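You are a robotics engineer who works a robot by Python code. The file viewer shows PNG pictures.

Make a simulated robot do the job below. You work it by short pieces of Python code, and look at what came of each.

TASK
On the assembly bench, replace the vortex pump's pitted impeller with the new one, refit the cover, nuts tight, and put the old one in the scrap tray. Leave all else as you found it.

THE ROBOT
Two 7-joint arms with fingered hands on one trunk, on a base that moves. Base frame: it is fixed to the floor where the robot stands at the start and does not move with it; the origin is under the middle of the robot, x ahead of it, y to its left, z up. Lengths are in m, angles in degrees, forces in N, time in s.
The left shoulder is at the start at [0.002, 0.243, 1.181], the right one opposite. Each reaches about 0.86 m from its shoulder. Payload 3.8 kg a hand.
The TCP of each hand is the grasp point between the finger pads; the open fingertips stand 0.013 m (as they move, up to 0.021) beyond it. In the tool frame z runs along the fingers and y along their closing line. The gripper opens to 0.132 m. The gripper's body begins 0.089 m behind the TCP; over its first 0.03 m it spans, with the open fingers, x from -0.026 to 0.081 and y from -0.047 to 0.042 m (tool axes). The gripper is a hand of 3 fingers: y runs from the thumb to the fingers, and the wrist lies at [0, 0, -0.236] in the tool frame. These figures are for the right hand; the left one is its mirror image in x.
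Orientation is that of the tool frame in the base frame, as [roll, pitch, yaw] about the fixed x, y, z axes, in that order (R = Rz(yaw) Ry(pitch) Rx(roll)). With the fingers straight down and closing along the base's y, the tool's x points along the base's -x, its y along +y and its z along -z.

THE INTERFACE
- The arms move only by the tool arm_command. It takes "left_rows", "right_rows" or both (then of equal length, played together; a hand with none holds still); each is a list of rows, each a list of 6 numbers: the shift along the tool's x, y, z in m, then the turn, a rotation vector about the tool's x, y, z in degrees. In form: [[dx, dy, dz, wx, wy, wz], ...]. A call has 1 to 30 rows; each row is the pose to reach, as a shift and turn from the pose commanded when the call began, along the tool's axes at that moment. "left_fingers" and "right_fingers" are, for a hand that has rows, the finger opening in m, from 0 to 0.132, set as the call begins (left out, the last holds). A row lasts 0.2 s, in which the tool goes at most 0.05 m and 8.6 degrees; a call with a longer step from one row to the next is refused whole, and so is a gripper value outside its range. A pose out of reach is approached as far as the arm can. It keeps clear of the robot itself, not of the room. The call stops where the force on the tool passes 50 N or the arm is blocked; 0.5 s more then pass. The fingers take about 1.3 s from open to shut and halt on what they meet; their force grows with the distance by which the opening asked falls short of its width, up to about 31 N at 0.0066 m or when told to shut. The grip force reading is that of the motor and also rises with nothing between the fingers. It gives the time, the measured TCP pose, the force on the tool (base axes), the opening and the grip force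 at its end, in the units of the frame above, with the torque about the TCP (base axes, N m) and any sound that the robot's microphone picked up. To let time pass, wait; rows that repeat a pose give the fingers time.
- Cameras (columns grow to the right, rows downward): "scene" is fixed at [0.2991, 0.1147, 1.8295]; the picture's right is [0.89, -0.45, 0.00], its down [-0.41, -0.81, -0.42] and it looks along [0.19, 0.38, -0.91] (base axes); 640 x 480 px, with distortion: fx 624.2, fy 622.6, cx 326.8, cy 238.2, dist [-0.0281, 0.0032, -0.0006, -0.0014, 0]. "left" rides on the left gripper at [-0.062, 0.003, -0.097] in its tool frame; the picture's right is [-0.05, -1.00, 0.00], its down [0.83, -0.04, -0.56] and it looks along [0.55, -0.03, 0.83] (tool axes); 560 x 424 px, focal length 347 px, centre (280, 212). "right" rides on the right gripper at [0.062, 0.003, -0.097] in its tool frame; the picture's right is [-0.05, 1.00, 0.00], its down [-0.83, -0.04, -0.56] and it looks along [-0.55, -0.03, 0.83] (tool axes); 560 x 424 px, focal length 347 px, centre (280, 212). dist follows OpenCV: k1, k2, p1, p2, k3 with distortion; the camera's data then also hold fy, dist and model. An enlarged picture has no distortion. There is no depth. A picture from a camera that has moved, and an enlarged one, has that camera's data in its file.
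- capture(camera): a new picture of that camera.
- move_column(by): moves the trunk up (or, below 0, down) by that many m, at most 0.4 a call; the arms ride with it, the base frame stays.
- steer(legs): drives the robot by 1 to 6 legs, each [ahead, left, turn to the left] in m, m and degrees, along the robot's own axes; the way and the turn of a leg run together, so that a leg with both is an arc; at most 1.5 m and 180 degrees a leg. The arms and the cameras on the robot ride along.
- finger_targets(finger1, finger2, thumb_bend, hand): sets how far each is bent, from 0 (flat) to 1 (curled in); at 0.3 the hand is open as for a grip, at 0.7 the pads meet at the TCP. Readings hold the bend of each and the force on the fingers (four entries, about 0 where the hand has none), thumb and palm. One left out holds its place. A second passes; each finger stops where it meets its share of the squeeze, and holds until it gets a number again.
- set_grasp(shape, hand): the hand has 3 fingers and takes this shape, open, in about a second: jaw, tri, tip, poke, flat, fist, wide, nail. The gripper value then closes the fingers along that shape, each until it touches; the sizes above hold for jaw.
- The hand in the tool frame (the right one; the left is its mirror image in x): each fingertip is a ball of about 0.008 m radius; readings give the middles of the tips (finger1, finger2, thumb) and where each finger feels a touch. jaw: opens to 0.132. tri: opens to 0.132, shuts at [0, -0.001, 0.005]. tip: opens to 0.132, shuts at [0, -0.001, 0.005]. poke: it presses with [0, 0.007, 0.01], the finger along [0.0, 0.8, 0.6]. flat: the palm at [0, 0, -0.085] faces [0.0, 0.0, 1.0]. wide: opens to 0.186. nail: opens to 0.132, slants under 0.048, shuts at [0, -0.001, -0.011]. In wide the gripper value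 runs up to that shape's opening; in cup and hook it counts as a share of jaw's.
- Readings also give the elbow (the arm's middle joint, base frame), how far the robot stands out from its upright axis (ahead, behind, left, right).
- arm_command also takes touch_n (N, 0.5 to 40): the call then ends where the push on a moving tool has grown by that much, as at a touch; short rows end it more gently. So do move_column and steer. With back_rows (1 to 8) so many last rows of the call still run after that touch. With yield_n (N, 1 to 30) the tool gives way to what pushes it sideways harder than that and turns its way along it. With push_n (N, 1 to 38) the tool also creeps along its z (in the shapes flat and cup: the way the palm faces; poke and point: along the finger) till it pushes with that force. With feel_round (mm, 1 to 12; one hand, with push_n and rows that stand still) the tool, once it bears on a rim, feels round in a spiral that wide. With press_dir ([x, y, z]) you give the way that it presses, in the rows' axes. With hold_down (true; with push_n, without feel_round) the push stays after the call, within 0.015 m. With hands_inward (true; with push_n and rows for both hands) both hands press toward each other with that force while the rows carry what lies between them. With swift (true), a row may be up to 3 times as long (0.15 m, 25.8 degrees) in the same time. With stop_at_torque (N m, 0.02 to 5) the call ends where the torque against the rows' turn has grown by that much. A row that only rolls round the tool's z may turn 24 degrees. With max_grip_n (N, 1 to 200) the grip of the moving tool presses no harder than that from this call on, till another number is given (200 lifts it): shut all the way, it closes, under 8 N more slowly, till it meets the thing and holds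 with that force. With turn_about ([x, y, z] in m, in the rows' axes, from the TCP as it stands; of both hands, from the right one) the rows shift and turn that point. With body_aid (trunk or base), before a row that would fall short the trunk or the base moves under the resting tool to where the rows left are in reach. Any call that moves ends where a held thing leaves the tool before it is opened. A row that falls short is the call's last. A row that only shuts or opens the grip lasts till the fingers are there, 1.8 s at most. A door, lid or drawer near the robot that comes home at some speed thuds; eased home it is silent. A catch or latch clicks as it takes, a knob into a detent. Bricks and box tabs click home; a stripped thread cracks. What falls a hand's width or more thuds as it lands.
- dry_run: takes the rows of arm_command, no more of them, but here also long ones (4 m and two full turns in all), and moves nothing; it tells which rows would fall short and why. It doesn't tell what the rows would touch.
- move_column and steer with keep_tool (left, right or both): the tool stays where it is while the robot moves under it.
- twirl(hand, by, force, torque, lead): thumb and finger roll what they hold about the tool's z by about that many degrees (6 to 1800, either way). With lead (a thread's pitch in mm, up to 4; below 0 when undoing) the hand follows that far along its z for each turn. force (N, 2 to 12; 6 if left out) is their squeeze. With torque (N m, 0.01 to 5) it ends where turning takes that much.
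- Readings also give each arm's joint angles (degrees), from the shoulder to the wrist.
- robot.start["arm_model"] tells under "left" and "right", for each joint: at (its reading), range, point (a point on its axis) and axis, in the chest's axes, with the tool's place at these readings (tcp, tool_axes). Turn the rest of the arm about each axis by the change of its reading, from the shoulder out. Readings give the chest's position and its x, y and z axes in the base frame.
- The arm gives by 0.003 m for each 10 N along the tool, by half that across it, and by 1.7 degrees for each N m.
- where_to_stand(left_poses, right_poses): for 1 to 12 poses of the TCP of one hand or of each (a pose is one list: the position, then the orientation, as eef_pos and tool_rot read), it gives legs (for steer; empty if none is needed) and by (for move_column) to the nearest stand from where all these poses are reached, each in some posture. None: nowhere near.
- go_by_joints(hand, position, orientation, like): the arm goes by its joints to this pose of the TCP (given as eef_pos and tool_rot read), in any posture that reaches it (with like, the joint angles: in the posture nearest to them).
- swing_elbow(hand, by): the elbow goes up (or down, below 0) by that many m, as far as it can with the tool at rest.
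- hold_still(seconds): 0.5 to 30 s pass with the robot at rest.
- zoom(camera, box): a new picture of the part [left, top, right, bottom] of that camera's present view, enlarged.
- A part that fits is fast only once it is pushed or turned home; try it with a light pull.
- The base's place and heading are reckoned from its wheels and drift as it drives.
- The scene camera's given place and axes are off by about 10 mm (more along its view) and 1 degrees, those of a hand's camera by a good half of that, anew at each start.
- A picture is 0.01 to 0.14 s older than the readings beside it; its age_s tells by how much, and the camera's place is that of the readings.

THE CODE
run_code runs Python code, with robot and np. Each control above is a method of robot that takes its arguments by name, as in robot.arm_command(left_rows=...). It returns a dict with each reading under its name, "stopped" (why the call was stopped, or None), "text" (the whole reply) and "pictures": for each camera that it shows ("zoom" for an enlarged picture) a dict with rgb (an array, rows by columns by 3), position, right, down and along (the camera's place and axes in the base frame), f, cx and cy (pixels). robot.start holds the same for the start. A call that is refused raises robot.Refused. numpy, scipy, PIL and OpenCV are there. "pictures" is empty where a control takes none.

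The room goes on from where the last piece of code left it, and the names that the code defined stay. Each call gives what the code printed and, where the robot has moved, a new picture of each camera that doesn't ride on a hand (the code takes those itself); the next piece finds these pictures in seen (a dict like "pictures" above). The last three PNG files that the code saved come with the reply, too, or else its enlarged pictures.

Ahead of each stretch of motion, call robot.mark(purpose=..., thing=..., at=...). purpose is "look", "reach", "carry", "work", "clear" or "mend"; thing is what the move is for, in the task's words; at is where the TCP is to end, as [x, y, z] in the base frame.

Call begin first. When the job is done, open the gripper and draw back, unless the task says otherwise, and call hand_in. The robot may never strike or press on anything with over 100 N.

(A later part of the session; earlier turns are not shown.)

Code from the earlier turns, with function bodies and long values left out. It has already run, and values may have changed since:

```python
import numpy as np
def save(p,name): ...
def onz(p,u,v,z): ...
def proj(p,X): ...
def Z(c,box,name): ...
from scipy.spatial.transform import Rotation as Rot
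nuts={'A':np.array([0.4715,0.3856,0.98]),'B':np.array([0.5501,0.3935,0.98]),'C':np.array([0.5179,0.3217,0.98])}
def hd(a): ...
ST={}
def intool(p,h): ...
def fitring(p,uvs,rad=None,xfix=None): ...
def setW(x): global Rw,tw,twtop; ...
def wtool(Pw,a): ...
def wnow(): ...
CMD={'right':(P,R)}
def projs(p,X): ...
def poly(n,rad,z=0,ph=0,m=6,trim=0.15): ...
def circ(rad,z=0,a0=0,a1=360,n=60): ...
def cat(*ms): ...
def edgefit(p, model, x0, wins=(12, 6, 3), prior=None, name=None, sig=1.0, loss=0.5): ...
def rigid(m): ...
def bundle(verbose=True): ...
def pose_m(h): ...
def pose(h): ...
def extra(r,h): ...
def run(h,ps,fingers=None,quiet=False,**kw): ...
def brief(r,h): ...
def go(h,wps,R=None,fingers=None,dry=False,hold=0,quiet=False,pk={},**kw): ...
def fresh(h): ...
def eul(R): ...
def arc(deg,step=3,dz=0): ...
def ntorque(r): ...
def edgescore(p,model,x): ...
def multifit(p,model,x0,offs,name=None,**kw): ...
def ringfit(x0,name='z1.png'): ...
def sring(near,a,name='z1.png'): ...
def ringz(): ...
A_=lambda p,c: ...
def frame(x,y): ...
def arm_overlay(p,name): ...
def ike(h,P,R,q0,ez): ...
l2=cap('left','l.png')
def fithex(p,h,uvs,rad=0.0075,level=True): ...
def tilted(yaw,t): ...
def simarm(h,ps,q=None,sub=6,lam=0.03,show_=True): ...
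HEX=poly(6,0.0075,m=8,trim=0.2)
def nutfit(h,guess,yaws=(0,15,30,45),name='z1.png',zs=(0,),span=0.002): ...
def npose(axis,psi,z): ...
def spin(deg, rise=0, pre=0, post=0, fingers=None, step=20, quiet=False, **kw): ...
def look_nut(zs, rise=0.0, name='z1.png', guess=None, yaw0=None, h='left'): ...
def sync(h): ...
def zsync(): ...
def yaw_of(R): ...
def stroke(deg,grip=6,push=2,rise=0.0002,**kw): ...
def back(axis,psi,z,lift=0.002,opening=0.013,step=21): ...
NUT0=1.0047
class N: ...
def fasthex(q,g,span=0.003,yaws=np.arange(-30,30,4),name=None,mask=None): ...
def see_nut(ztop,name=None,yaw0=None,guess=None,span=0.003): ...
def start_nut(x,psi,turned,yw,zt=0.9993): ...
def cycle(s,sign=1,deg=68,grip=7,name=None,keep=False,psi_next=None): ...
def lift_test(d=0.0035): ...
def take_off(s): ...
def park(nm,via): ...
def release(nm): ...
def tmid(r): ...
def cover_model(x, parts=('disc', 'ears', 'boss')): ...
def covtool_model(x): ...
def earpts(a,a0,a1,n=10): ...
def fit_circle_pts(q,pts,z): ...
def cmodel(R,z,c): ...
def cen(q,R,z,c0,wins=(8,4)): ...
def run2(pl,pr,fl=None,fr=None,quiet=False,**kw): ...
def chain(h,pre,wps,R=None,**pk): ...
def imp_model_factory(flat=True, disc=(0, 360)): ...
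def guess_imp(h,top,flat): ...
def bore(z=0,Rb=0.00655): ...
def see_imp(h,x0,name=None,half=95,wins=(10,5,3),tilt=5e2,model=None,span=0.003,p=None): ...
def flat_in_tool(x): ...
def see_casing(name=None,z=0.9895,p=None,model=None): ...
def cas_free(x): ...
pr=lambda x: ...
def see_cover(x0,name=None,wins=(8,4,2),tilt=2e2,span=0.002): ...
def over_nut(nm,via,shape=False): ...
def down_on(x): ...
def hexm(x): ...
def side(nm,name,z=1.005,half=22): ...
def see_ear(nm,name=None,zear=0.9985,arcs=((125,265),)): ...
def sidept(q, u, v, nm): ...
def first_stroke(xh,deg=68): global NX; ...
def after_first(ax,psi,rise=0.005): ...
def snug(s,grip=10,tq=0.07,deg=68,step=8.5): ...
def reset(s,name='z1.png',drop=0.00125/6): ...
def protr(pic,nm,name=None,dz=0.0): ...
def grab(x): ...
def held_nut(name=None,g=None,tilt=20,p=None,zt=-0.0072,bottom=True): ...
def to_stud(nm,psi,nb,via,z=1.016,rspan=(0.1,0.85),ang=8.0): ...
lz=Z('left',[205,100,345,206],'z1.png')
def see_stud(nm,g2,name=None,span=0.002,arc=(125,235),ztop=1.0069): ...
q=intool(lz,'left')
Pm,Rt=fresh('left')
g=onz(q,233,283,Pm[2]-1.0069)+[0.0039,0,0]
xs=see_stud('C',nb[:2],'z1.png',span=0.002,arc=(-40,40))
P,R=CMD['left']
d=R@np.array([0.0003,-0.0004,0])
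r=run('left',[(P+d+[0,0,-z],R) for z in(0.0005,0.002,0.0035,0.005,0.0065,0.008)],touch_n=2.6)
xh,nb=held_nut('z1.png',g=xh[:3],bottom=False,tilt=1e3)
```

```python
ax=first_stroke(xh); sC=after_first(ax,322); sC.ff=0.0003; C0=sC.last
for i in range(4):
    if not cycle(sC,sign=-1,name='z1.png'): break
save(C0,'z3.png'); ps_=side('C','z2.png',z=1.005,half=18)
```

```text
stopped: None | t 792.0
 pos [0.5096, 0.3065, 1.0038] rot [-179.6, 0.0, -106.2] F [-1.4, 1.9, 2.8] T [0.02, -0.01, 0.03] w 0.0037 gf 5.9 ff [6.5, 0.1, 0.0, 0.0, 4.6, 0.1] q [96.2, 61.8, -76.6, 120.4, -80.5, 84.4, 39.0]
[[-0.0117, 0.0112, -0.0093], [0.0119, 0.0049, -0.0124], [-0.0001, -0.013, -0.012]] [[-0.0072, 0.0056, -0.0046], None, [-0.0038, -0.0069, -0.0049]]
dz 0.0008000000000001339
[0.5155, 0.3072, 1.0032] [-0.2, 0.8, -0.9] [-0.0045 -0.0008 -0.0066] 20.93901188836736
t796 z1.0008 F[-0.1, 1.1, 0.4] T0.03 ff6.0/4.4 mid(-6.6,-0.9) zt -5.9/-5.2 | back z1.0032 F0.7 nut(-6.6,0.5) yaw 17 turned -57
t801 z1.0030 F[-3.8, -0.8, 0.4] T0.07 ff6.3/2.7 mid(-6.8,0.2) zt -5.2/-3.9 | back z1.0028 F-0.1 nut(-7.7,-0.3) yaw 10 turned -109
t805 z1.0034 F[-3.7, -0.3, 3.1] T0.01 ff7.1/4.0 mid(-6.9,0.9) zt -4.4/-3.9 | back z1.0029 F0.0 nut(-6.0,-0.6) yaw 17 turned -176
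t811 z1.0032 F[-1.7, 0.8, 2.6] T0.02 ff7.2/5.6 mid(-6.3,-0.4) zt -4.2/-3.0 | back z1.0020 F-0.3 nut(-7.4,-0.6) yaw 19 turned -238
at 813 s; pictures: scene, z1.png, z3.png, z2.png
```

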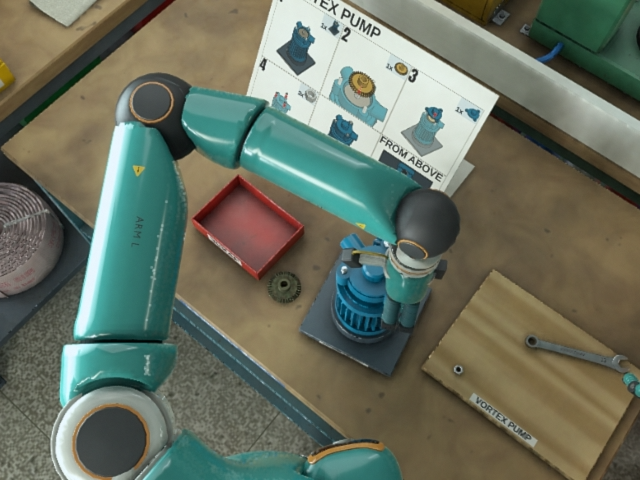

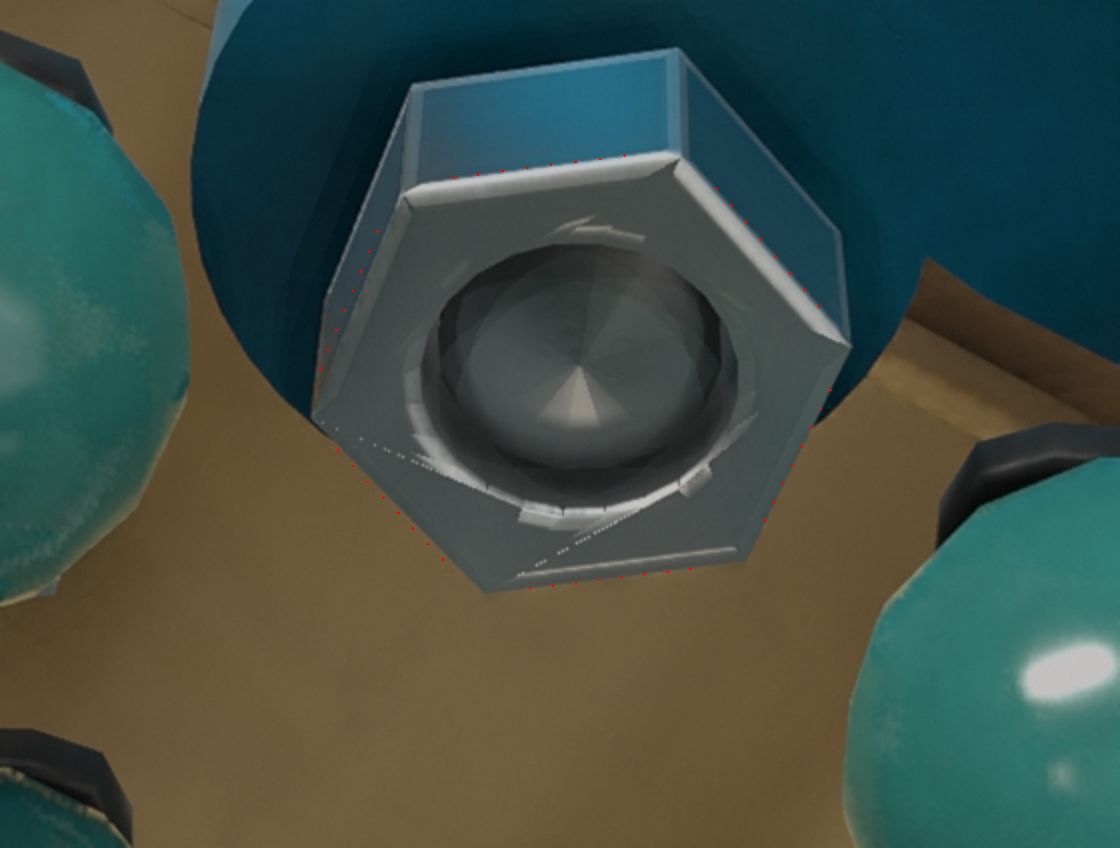

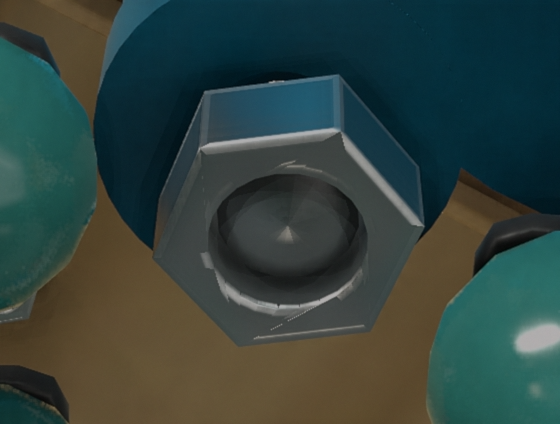

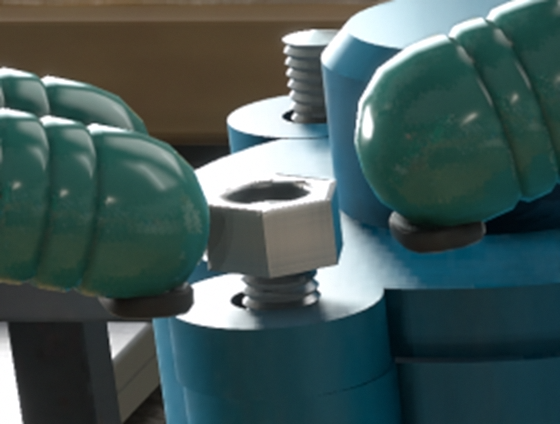

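```python
sC.ff=0.0
for i in range(8):
    if not cycle(sC,sign=-1,name='z1.png'): break
ps_=side('C','z2.png',z=1.005,half=18); print(sC.rise)
```

```text
t815 z1.0018 F[-5.4, -0.4, 3.0] T0.07 ff8.4/3.7 mid(-7.2,0.7) zt -5.3/-4.0 | back z1.0041 F0.4 nut(-5.0,-1.0) yaw 16 turned -295
t821 z1.0043 F[-2.0, 2.2, 4.1] T0.01 ff7.8/5.2 mid(-6.5,-0.7) zt -4.8/-2.5 | back z1.0021 F-0.2 nut(-6.7,-0.3) yaw 16 turned -355
t826 z1.0022 F[-3.1, -1.5, 1.6] T0.06 ff6.6/4.3 mid(-6.9,0.7) zt -5.3/-4.7 | back z1.0017 F-0.6 nut(-6.7,0.8) yaw 11 turned -410
t831 z1.0038 F[-2.3, 0.0, 2.9] T0.04 ff7.4/4.6 mid(-6.2,1.1) zt -3.3/-2.4 | back z1.0033 F1.0 nut(-6.1,-0.7) yaw 18 turned -477
t836 z1.0032 F[-2.0, 1.4, 2.8] T0.00 ff7.6/4.3 mid(-6.6,-0.4) zt -2.8/-3.3 | back z1.0027 F-0.7 nut(-5.9,0.2) yaw 18 turned -537
t841 z1.0025 F[-2.2, 0.9, 2.5] T0.02 ff7.0/4.5 mid(-7.2,0.5) zt -3.8/-3.1 | back z1.0033 F-0.1 nut(-6.5,0.2) yaw 13 turned -592
t847 z1.0033 F[-1.1, 0.5, 0.0] T0.03 ff5.9/4.6 mid(-6.4,0.4) zt -4.1/-3.5 | back z1.0024 F-0.5 nut(-5.3,-0.0) yaw 17 turned -656
t852 z1.0006 F[-1.5, 0.5, 2.6] T0.05 ff6.5/4.8 mid(-6.9,-0.3) zt -4.0/-4.5 | back z1.0016 F0.2 nut(-6.1,-0.9) yaw 15 turned -714
0.002500000000000002
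at 854 s; pictures: scene, z1.png, z2.png
```

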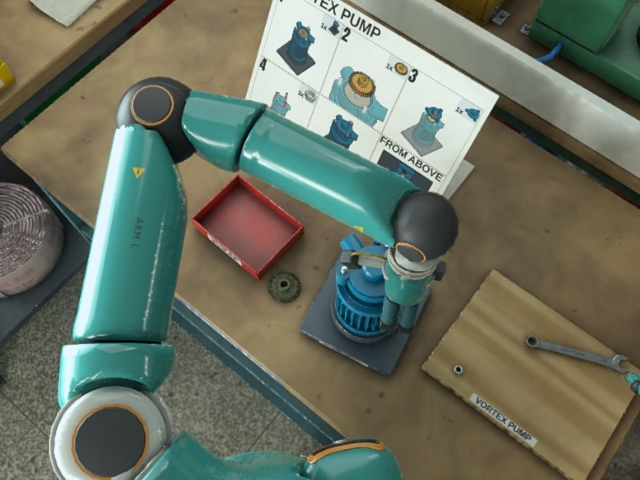

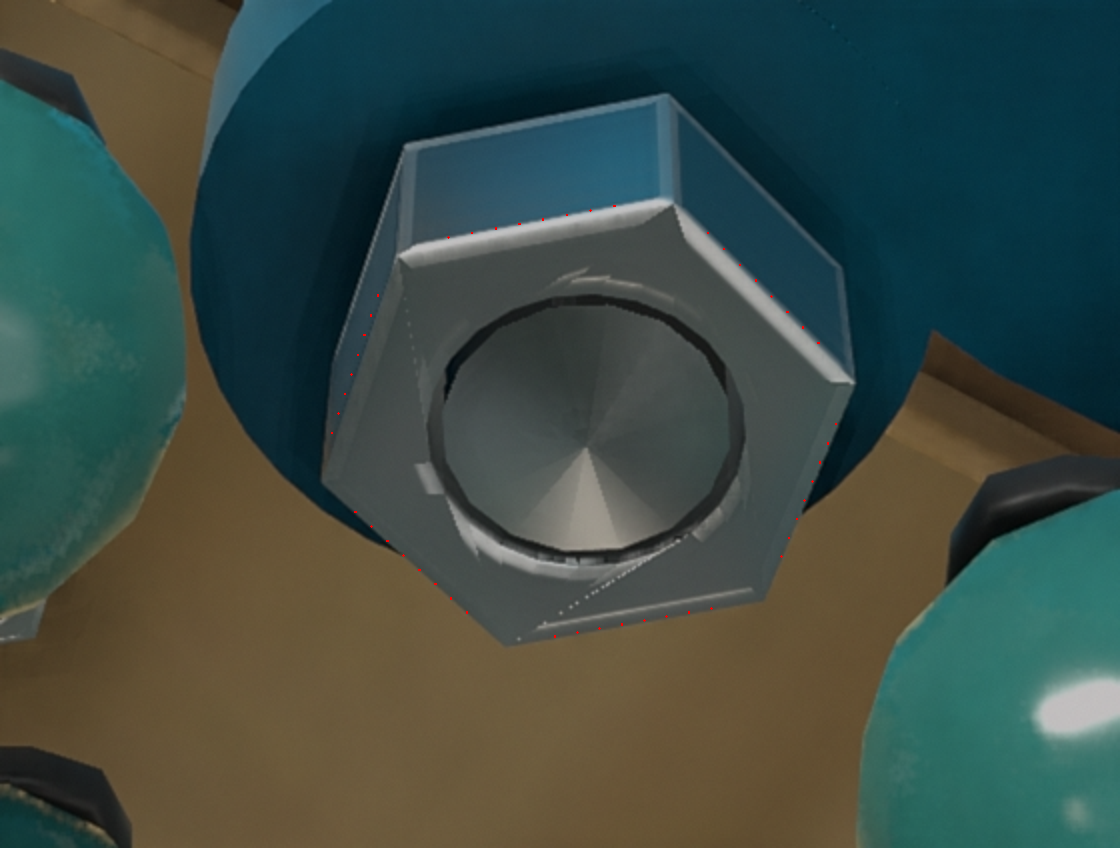

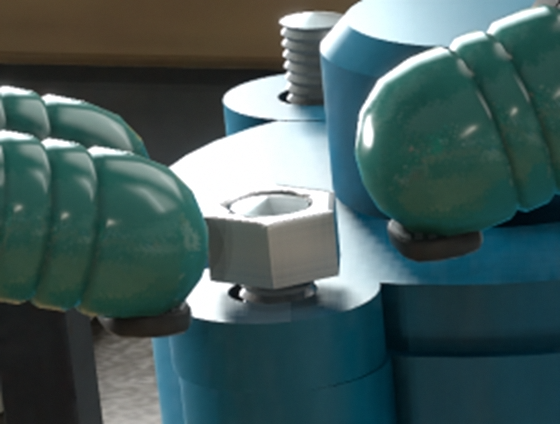

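```python
for i in range(9):
    if not cycle(sC,sign=-1,name=None): break
def protr2(pic,nm,exp,name=None):
    q=A_(pic,'l'); g=nuts[nm]+[0,0,0.00225-exp]
    def hm(x):
        R=Rot.from_euler('z',x[3]).as_matrix(); return x[:3]+HEX[0]@R.T,HEX[1]@R.T
    x,yw=fasthex(q,g,span=0.0051); x4,e=edgefit(q,hm,np.r_[x,np.radians(yw)],wins=(3,2),prior=lambda v:np.array([(v[2]-g[2])*1e5]))
    o=q['position']-x4[:3]; a=np.degrees(np.arctan2(o[1],o[0]))
    def sm(v):
        P,T=circ(v[1],0,0,360,48); return P+x4[:3]+[v[2],v[3],v[0]],T
    pr=lambda v:np.array([(v[2]*np.cos(np.radians(a))+v[3]*np.sin(np.radians(a)))*1e6,(v[1]-0.00391)*1e5])
    v,e2=multifit(q,sm,np.array([exp,0.0039,0,0]),[np.array([d,0,0,0]) for d in(-0.0006,-0.0003,0,0.0003,0.0006)],wins=(4,2),prior=pr,name=name)
    print(nm,'nut',x4[:3].round(4),'corner %.1f'%(np.degrees(x4[3])%60),'e %.2f'%e,'| stud rim over nut %.2f mm (home 2.25), e %.2f'%(v[0]*1e3,e2)); return v[0]
protr2(sC.last,'C',0.0018,'z1.png'); ps_=side('C','z2.png',z=1.003,half=14); print(sC.rise)
```

```text
t856 z1.0009 F[-0.7, 0.4, 3.0] T0.01 ff6.5/5.7 mid(-6.4,-0.4) zt -4.2/-4.1 | back z1.0014 F0.5 nut(-5.9,-0.5) yaw 15 turned -774
t861 z1.0010 F[-2.8, -0.6, 1.1] T0.03 ff7.1/3.9 mid(-6.9,-0.7) zt -3.8/-4.5 | back z0.9996 F-0.2 nut(-6.6,-0.7) yaw 14 turned -833
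t865 z1.0000 F[-3.5, -0.3, 1.7] T0.06 ff6.8/4.0 mid(-6.7,0.7) zt -6.6/-4.4 | back z1.0001 F0.0 nut(-7.1,-2.3) yaw 11 turned -890
t870 z1.0003 F[-2.8, 0.6, 2.5] T0.03 ff7.5/5.2 mid(-6.2,-1.1) zt -3.9/-5.1 | back z0.9998 F-0.7 nut(-7.2,0.4) yaw 16 turned -955
t874 z1.0013 F[-3.1, -2.6, 2.6] T0.07 ff7.1/4.5 mid(-6.6,1.5) zt -4.4/-4.2 | back z1.0009 F-0.1 nut(-6.0,-0.1) yaw 17 turned -1016
t880 z1.0013 F[-1.1, -0.4, 1.8] T0.02 ff6.2/5.4 mid(-6.3,-0.4) zt -3.8/-3.8 | back z1.0001 F0.5 nut(-5.8,0.0) yaw 15 turned -1074
t885 z1.0008 F[-1.6, 0.2, 0.1] T-0.02 ff5.5/5.0 mid(-7.4,0.1) zt -3.6/-3.9 | back z1.0005 F-0.2 nut(-5.8,-0.4) yaw 14 turned -1133
t889 z0.9978 F[-3.9, -1.0, 2.5] T0.06 ff7.0/3.9 mid(-7.2,-0.3) zt -5.1/-3.5 | back z0.9999 F0.0 nut(-6.5,-0.2) yaw 14 turned -1193
t895 z1.0013 F[-2.2, -1.7, 1.2] T0.04 ff6.0/4.0 mid(-6.9,0.4) zt -4.7/-3.8 | back z1.0001 F-0.6 nut(-6.1,0.3) yaw 13 turned -1252
C nut [0.5114 0.3101 1.0051] corner 9.7 e 0.26 | stud rim over nut 1.88 mm (home 2.25), e 0.24
0.0006250000000000014
at 897 s; pictures: scene, z1.png, z2.png
```

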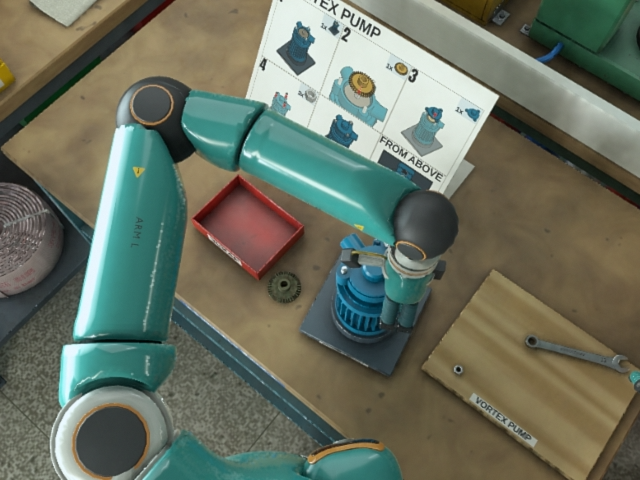

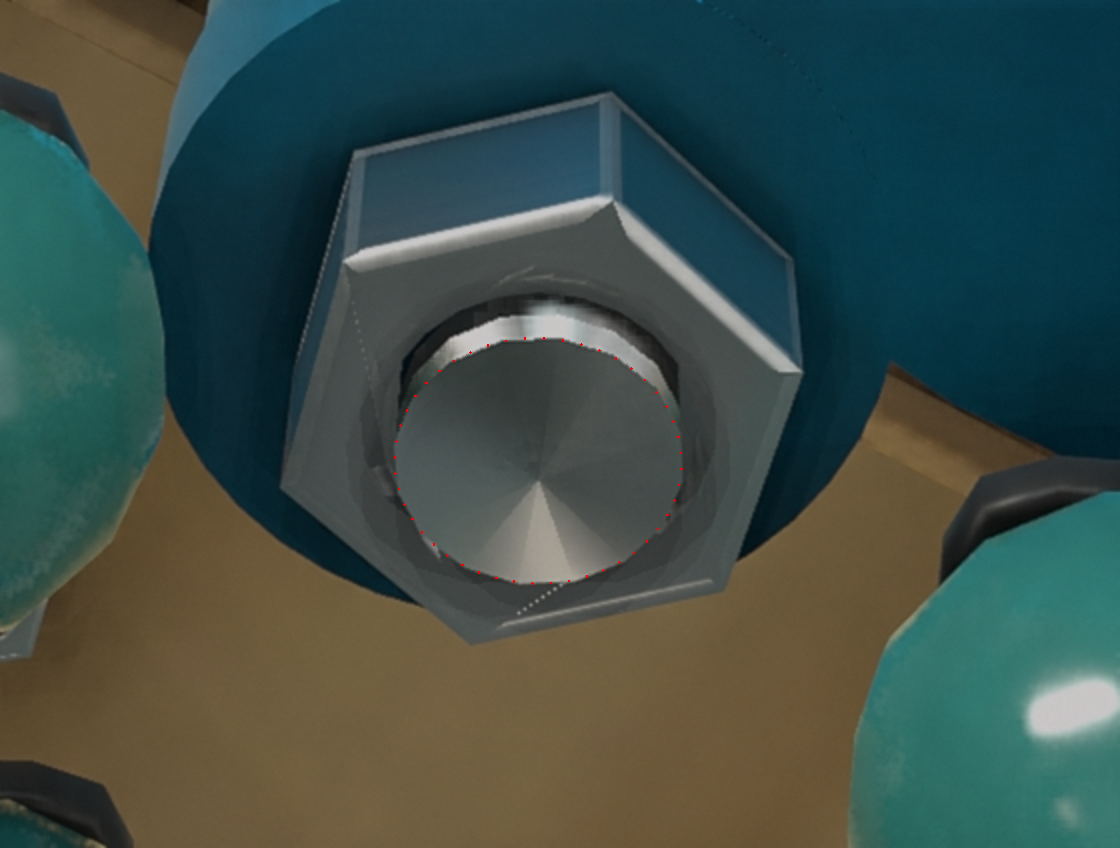

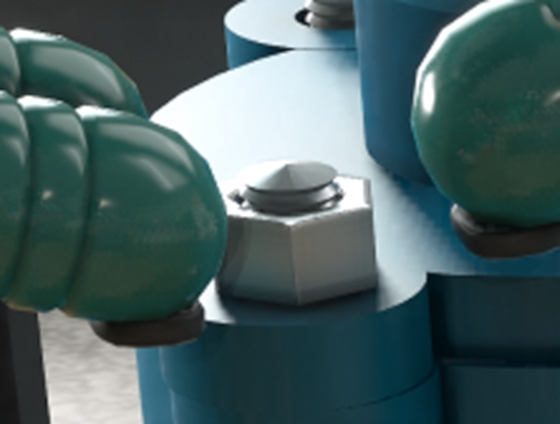

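```python
sC.zt=0.9985; sC.z-=0.0005
cycle(sC,sign=-1); protr2(sC.last,'C',0.0021)
r=snug(sC,grip=14,tq=0.12,deg=68,step=6); print(r['left_fingertips'])
Z('left',[215,120,345,218],'z1.png'); ps_=side('C','z2.png',z=1.002,half=14)
```

```text
t900 z0.9998 F[1.0, 0.6, 2.5] T-0.01 ff5.5/5.5 mid(-7.0,0.2) zt -4.2/-4.0 | back z0.9985 F-0.2 nut(-6.7,-0.2) yaw 15 turned -1314
C nut [0.5119 0.3109 1.0048] corner 7.4 e 0.19 | stud rim over nut 2.08 mm (home 2.25), e 0.22
t906 z0.9997 F[0.3, 3.5, 3.1] T[0.03, 0.01, 0.02] ff[11.5, 0.0, 0.0, 0.0, 10.2, 0.0] hand turned -67.4 None [[-0.0071, 0.0072, -0.003], None, [-0.0048, -0.0062, -0.0034]]
  > left_mean force [-0.2, 2.43, 3.88]
[[-0.0117, 0.0127, -0.0095], [0.0121, 0.0007, -0.0143], [0.0006, -0.0113, -0.0125]]
at 906 s; pictures: scene, z1.png, z2.png
```

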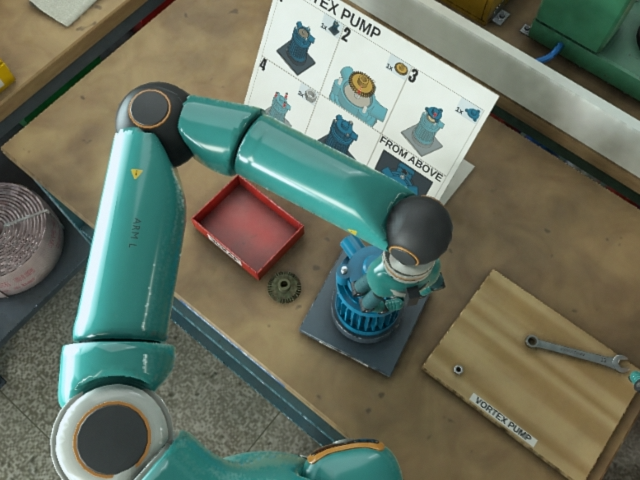

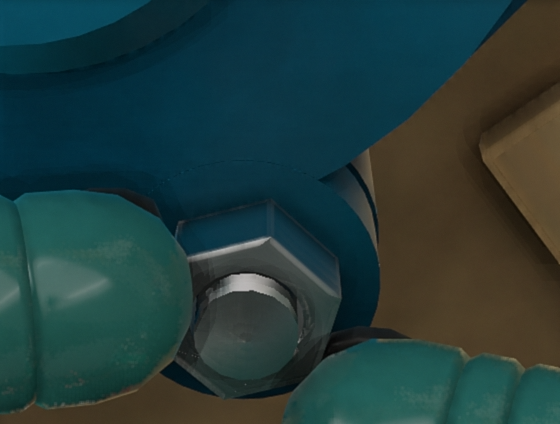

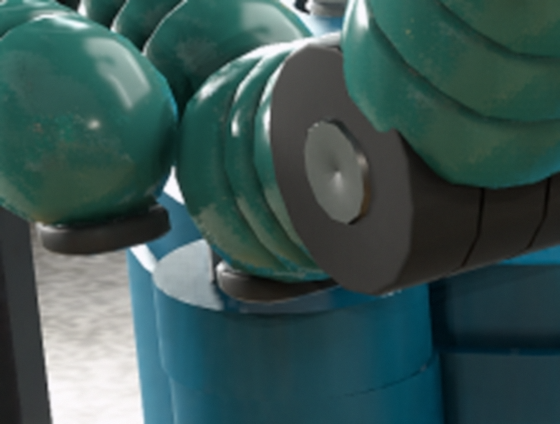

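```python
x,yw,p=see_nut(pose_m('left')[0][2]-NUT0); print('in pinch',x,yw,(yaw_of(fresh('left')[1])-yw)%60)
reset(sC,None); protr2(sC.last,'C',0.00225,'z1.png')
```

```text
in pinch [-0.0056  0.0006 -0.005 ] 11.267148100554166 3.241619511763645
back z0.9988 F-0.4 nut(-5.2,-0.2) yaw 19.4 corner heading 2.9 (found at 35.4)
C nut [0.511  0.3113 1.0047] corner 2.5 e 0.30 | stud rim over nut 2.34 mm (home 2.25), e 0.23
at 909 s; pictures: scene, z1.png
```

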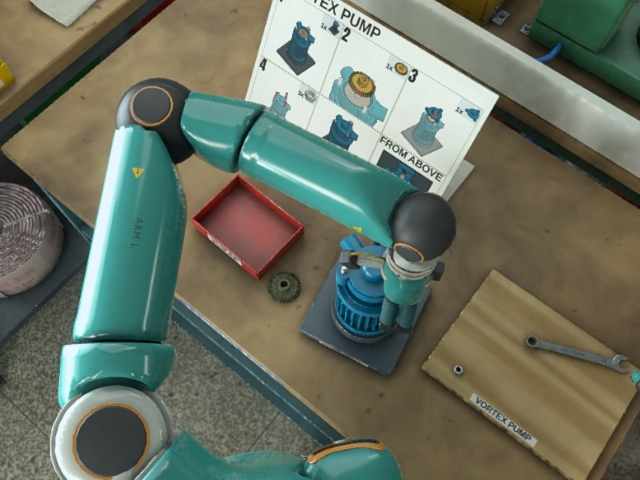

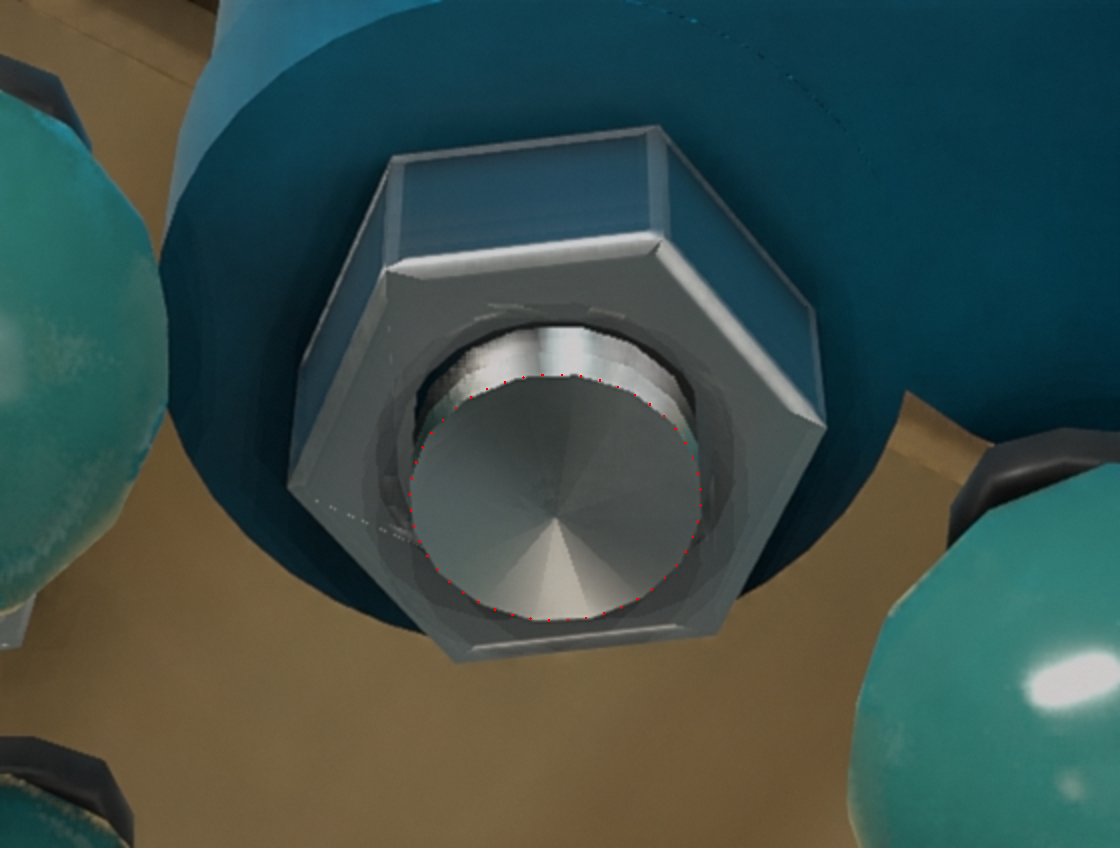

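```python
r=snug(sC,grip=16,tq=0.12,deg=56,step=5); print(r['left_fingertips'])
x,yw,p=see_nut(pose_m('left')[0][2]-NUT0,name='z1.png'); print('in pinch',x,yw,(yaw_of(fresh('left')[1])-yw)%60)
```

```text
t914 z0.9984 F[1.2, 0.4, 0.6] T[-0.01, 0.02, 0.08] ff[11.7, 0.1, 0.0, 0.1, 12.2, 0.0] hand turned -55.5 None [[-0.008, 0.0062, -0.0043], None, [-0.005, -0.0054, -0.0032]]
  > left_mean force [0.17, -0.02, 1.12]
[[-0.0116, 0.0118, -0.0098], [0.0113, -0.0001, -0.0149], [-0.0001, -0.0113, -0.0123]]
in pinch [-0.0068  0.0012 -0.0062] 4.4238552573858385 21.96680111722266
at 914 s; pictures: scene, z1.png
```

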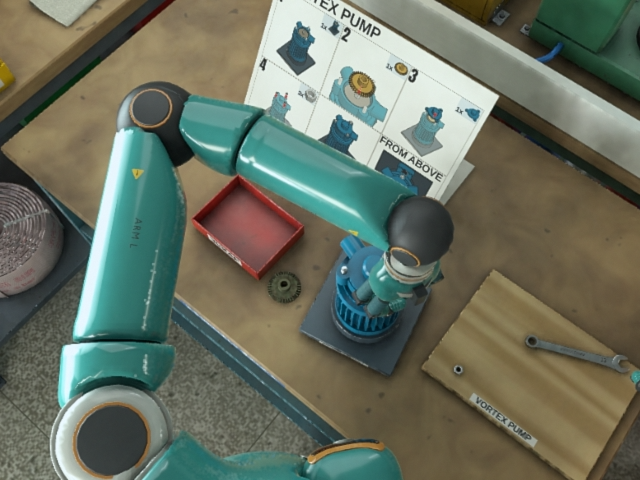

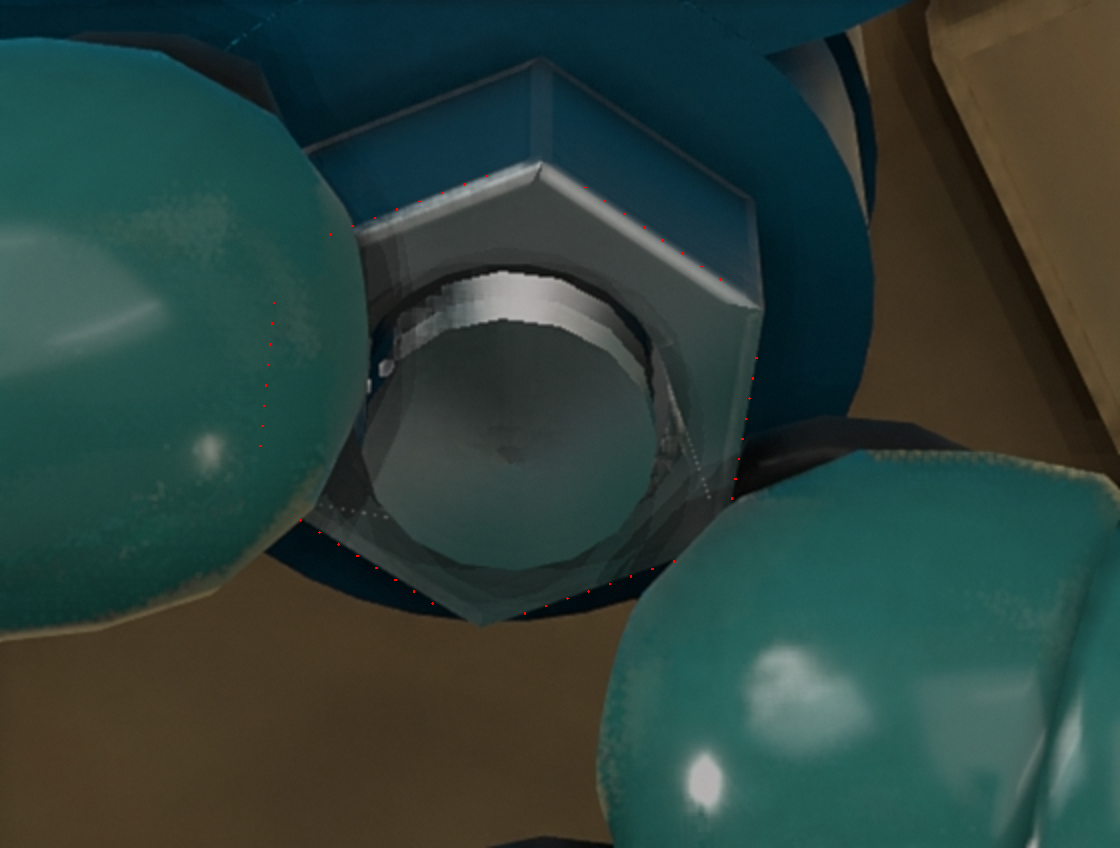

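```python
r=spin(-12,rise=0,step=4,post=2,stop_at_torque=0.12); extra(r,'left')
x,yw,p=see_nut(pose_m('left')[0][2]-NUT0,name='z1.png'); print('in pinch',x,yw,(yaw_of(fresh('left')[1])-yw)%60)
```

```text
stopped: None | t 914.6
 pos [0.5101, 0.3025, 0.9987] rot [-179.3, 0.6, -105.6] F [-0.1, 1.8, 3.3] T [0.04, -0.01, 0.09] w 0.0002 gf 15.8 ff [12.9, 0.1, 0.1, 0.0, 12.8, 0.1] q [93.0, 60.5, -74.5, 120.4, -82.8, 85.7, 40.4]
  > left_mean force [0.25, 1.65, 3.24]
[[-0.0116, 0.0118, -0.0098], [0.0119, 0.0005, -0.0146], [0.0001, -0.0123, -0.0114]] [[-0.0107, 0.0068, -0.0042], None, [-0.0045, -0.0062, -0.0028]]
  > left_mean force [0.25, 1.65, 3.24]
in pinch [-0.0067  0.0011 -0.0059] 0.9555358503960427 13.441857798379544
at 915 s; pictures: scene, z1.png
```

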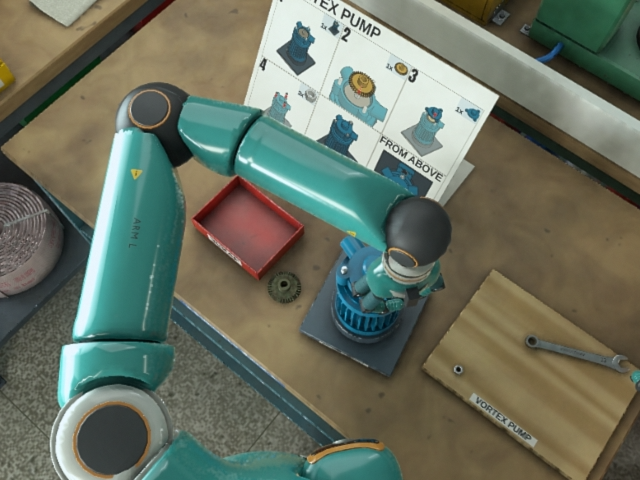

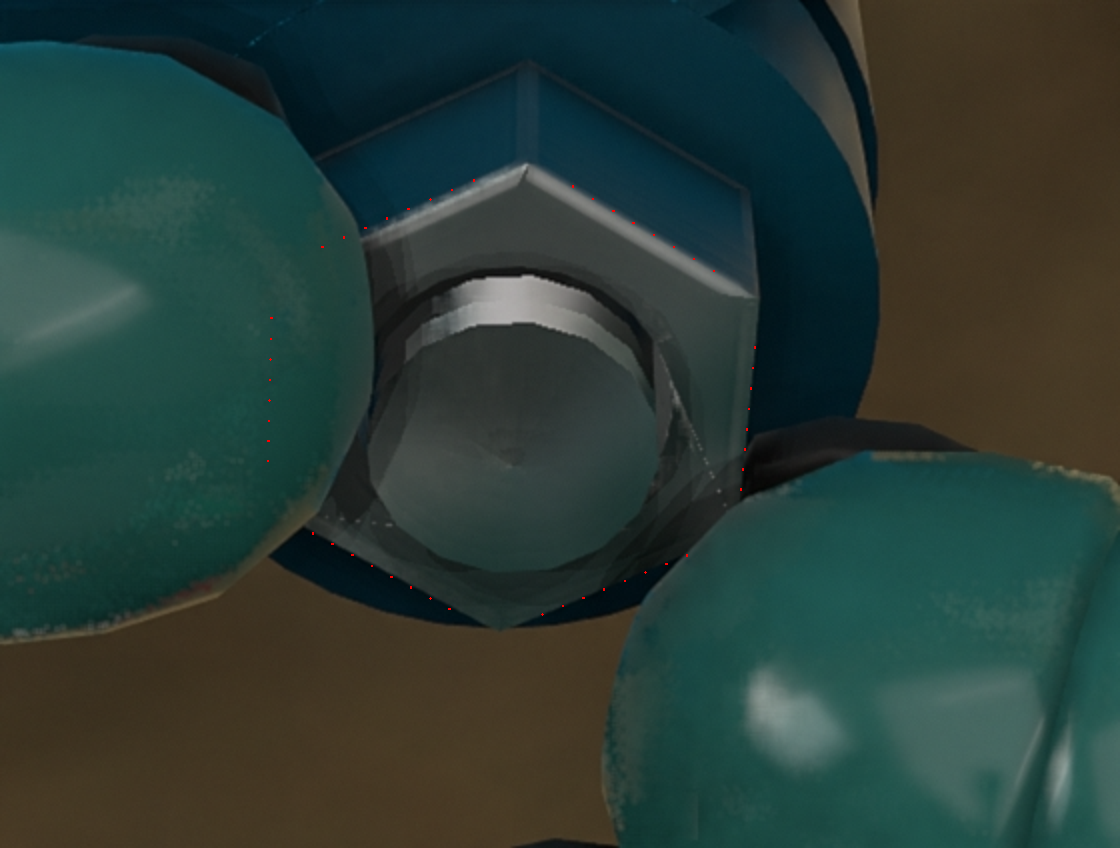

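```python
sC.zt=0.998; sC.z-=0.0005
reset(sC,None,drop=0); protr2(sC.last,'C',0.0024,'z3.png')
def pinch_state(name=None):
    x,yw,p=see_nut(pose_m('left')[0][2]-NUT0,name=name); Pm,Rt=fresh('left')
    F=np.array(ST['left_mean force'] if 'left_mean force' in ST else ST['left_wrist_force']); rr=Rt@x
    print('  pinch',x.round(4),'yaw %.1f heading %.1f'%(yw,(yaw_of(Rt)-yw)%60),'T axis %.3f'%(ST['left_ft_torque'][2]-np.cross(rr,F)[2]),'F',F,'ff',ST['left_finger forces'])
r=snug(sC,grip=26,tq=0.25,deg=24,step=4); pinch_state('z1.png')
```

```text
back z0.9981 F0.5 nut(-6.4,0.0) yaw 7.9 corner heading 14.6 (found at 35.4)
C nut [0.511  0.3107 1.0045] corner 14.0 e 0.25 | stud rim over nut 2.28 mm (home 2.25), e 0.20
t920 z0.9992 F[0.8, 1.7, 4.1] T[-0.01, 0.02, 0.17] ff[19.5, 0.0, 0.0, 0.0, 23.1, 0.0] hand turned -23.2 None [[-0.0105, 0.008, -0.0033], None, [-0.0034, -0.0074, -0.0036]]
  > left_mean force [0.46, 1.77, 4.55]
  pinch [-0.0057  0.0012 -0.0055] yaw -5.5 heading 4.2 T axis 0.179 F [0.46 1.77 4.55] ff [19.5, 0.0, 0.0, 0.0, 23.1, 0.0]
at 920 s; pictures: scene, z3.png, z1.png
```

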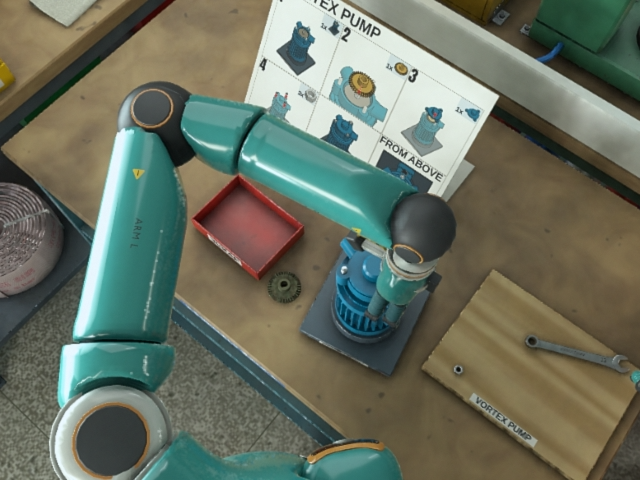

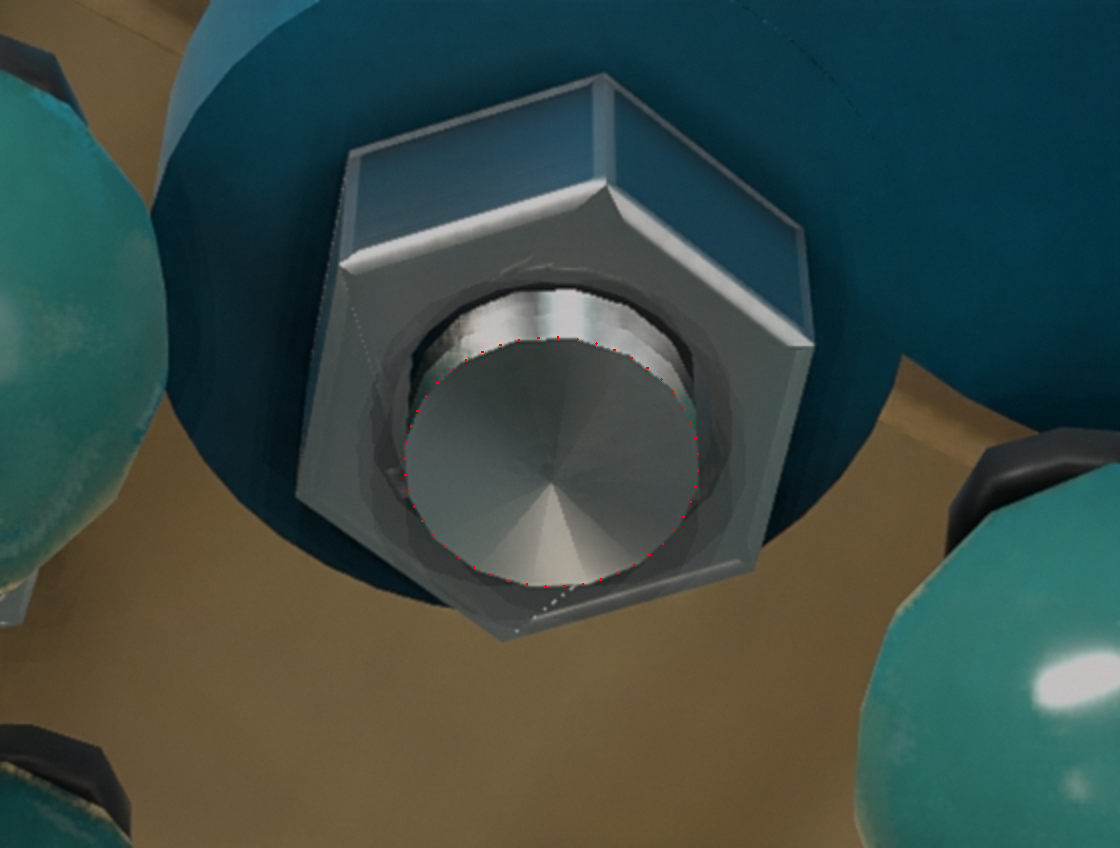

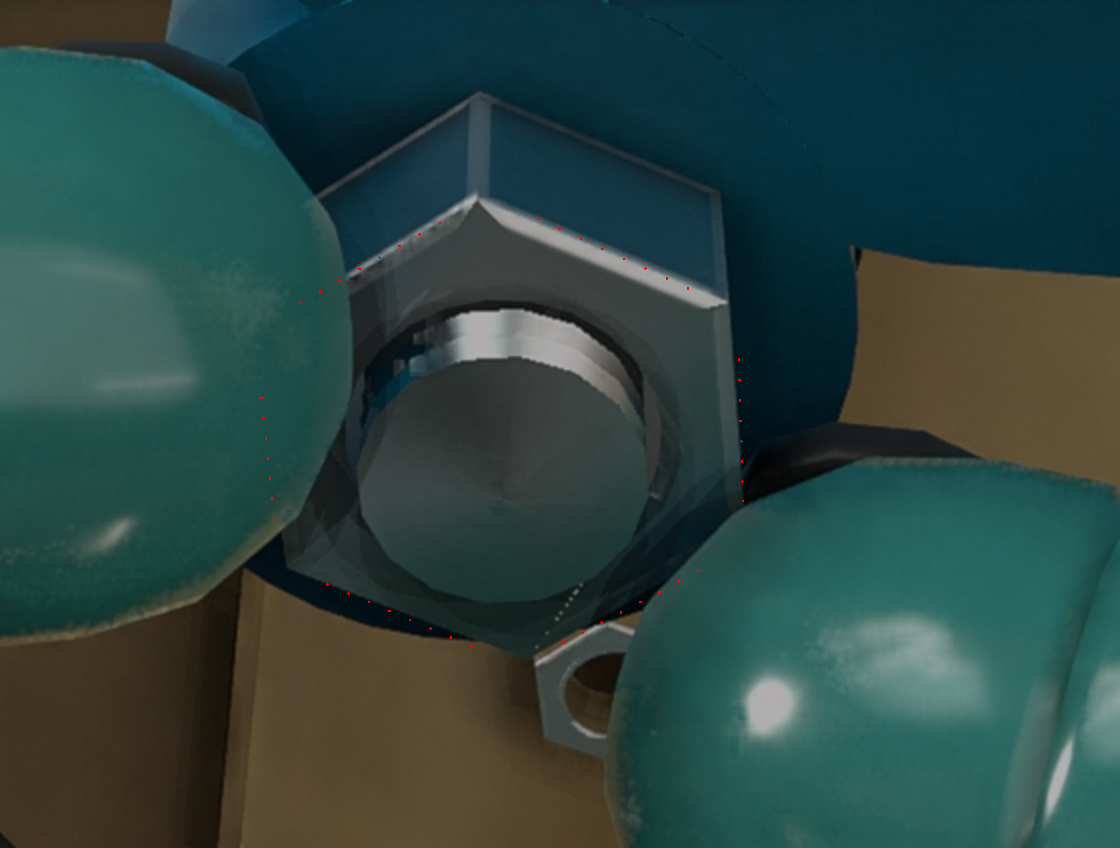

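```python
def hexpart(edges,yaw0,g,name=None):
    # edges: list of (normal angle in the nut's frame, t0, t1)
    Ps=[];Ts=[]
    for a,t0,t1 in edges:
        n=hd(a); t=hd(a+90)
        for s_ in np.linspace(t0,t1,10): Ps.append(0.0065*n+s_*0.00375*t); Ts.append(t)
    Ps=np.array(Ps); Ts=np.array(Ts)
    u,v=proj(intool(l2,'left'),g); p=robot.zoom(camera='left',box=[u-47,v-35.5,u+47,v+35.5])['pictures']['zoom']
    def m(x):
        R=Rot.from_euler('z',x[3]).as_matrix(); return x[:3]+Ps@R.T,Ts@R.T
    offs=[np.r_[a,b,0,np.radians(c)] for a in(-0.0005,0,0.0005) for b in(-0.0005,0,0.0005) for c in(-5,0,5)]
    x,e=multifit(intool(p,'left'),m,np.r_[g,np.radians(yaw0)],offs,wins=(6,3),prior=lambda x:np.array([(x[2]-g[2])*1e4]),name=name)
    hdg=(yaw_of(fresh('left')[1])-np.degrees(x[3]))%60; print('  hex',x[:3].round(4),'yaw %.1f heading %.1f e %.2f'%(np.degrees(x[3]),hdg,e)); return x
ED=[(210,-0.9,0.9),(150,0.0,0.9),(270,-0.9,0.6),(30,-0.8,0.8)]
x4=hexpart(ED,-8,np.array([-0.0057,0.0012,-0.0058]),'z3.png')
r=spin(-8,rise=-0.0001,step=2.7,post=3,fingers=0.0,max_grip_n=30,stop_at_torque=0.12,quiet=True); print(r['stopped'],r['left_ft_torque'],r.get('left_mean force'),r['left_finger forces']); extra(r,'zz')
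x4=hexpart(ED,np.degrees(x4[3])-6,x4[:3],'z1.png')
```

```text
hex [-0.0058  0.0013 -0.0056] yaw -7.6 heading 6.3 e 0.19
None [0.05, 0.08, 0.19] [0.01, 2.23, 7.68] [21.9, 0.0, 0.1, 0.1, 26.8, 0.0]
  hex [-0.0057  0.0015 -0.0054] yaw -8.4 heading 59.3 e 0.16
at 922 s; pictures: scene, z3.png, z1.png
```

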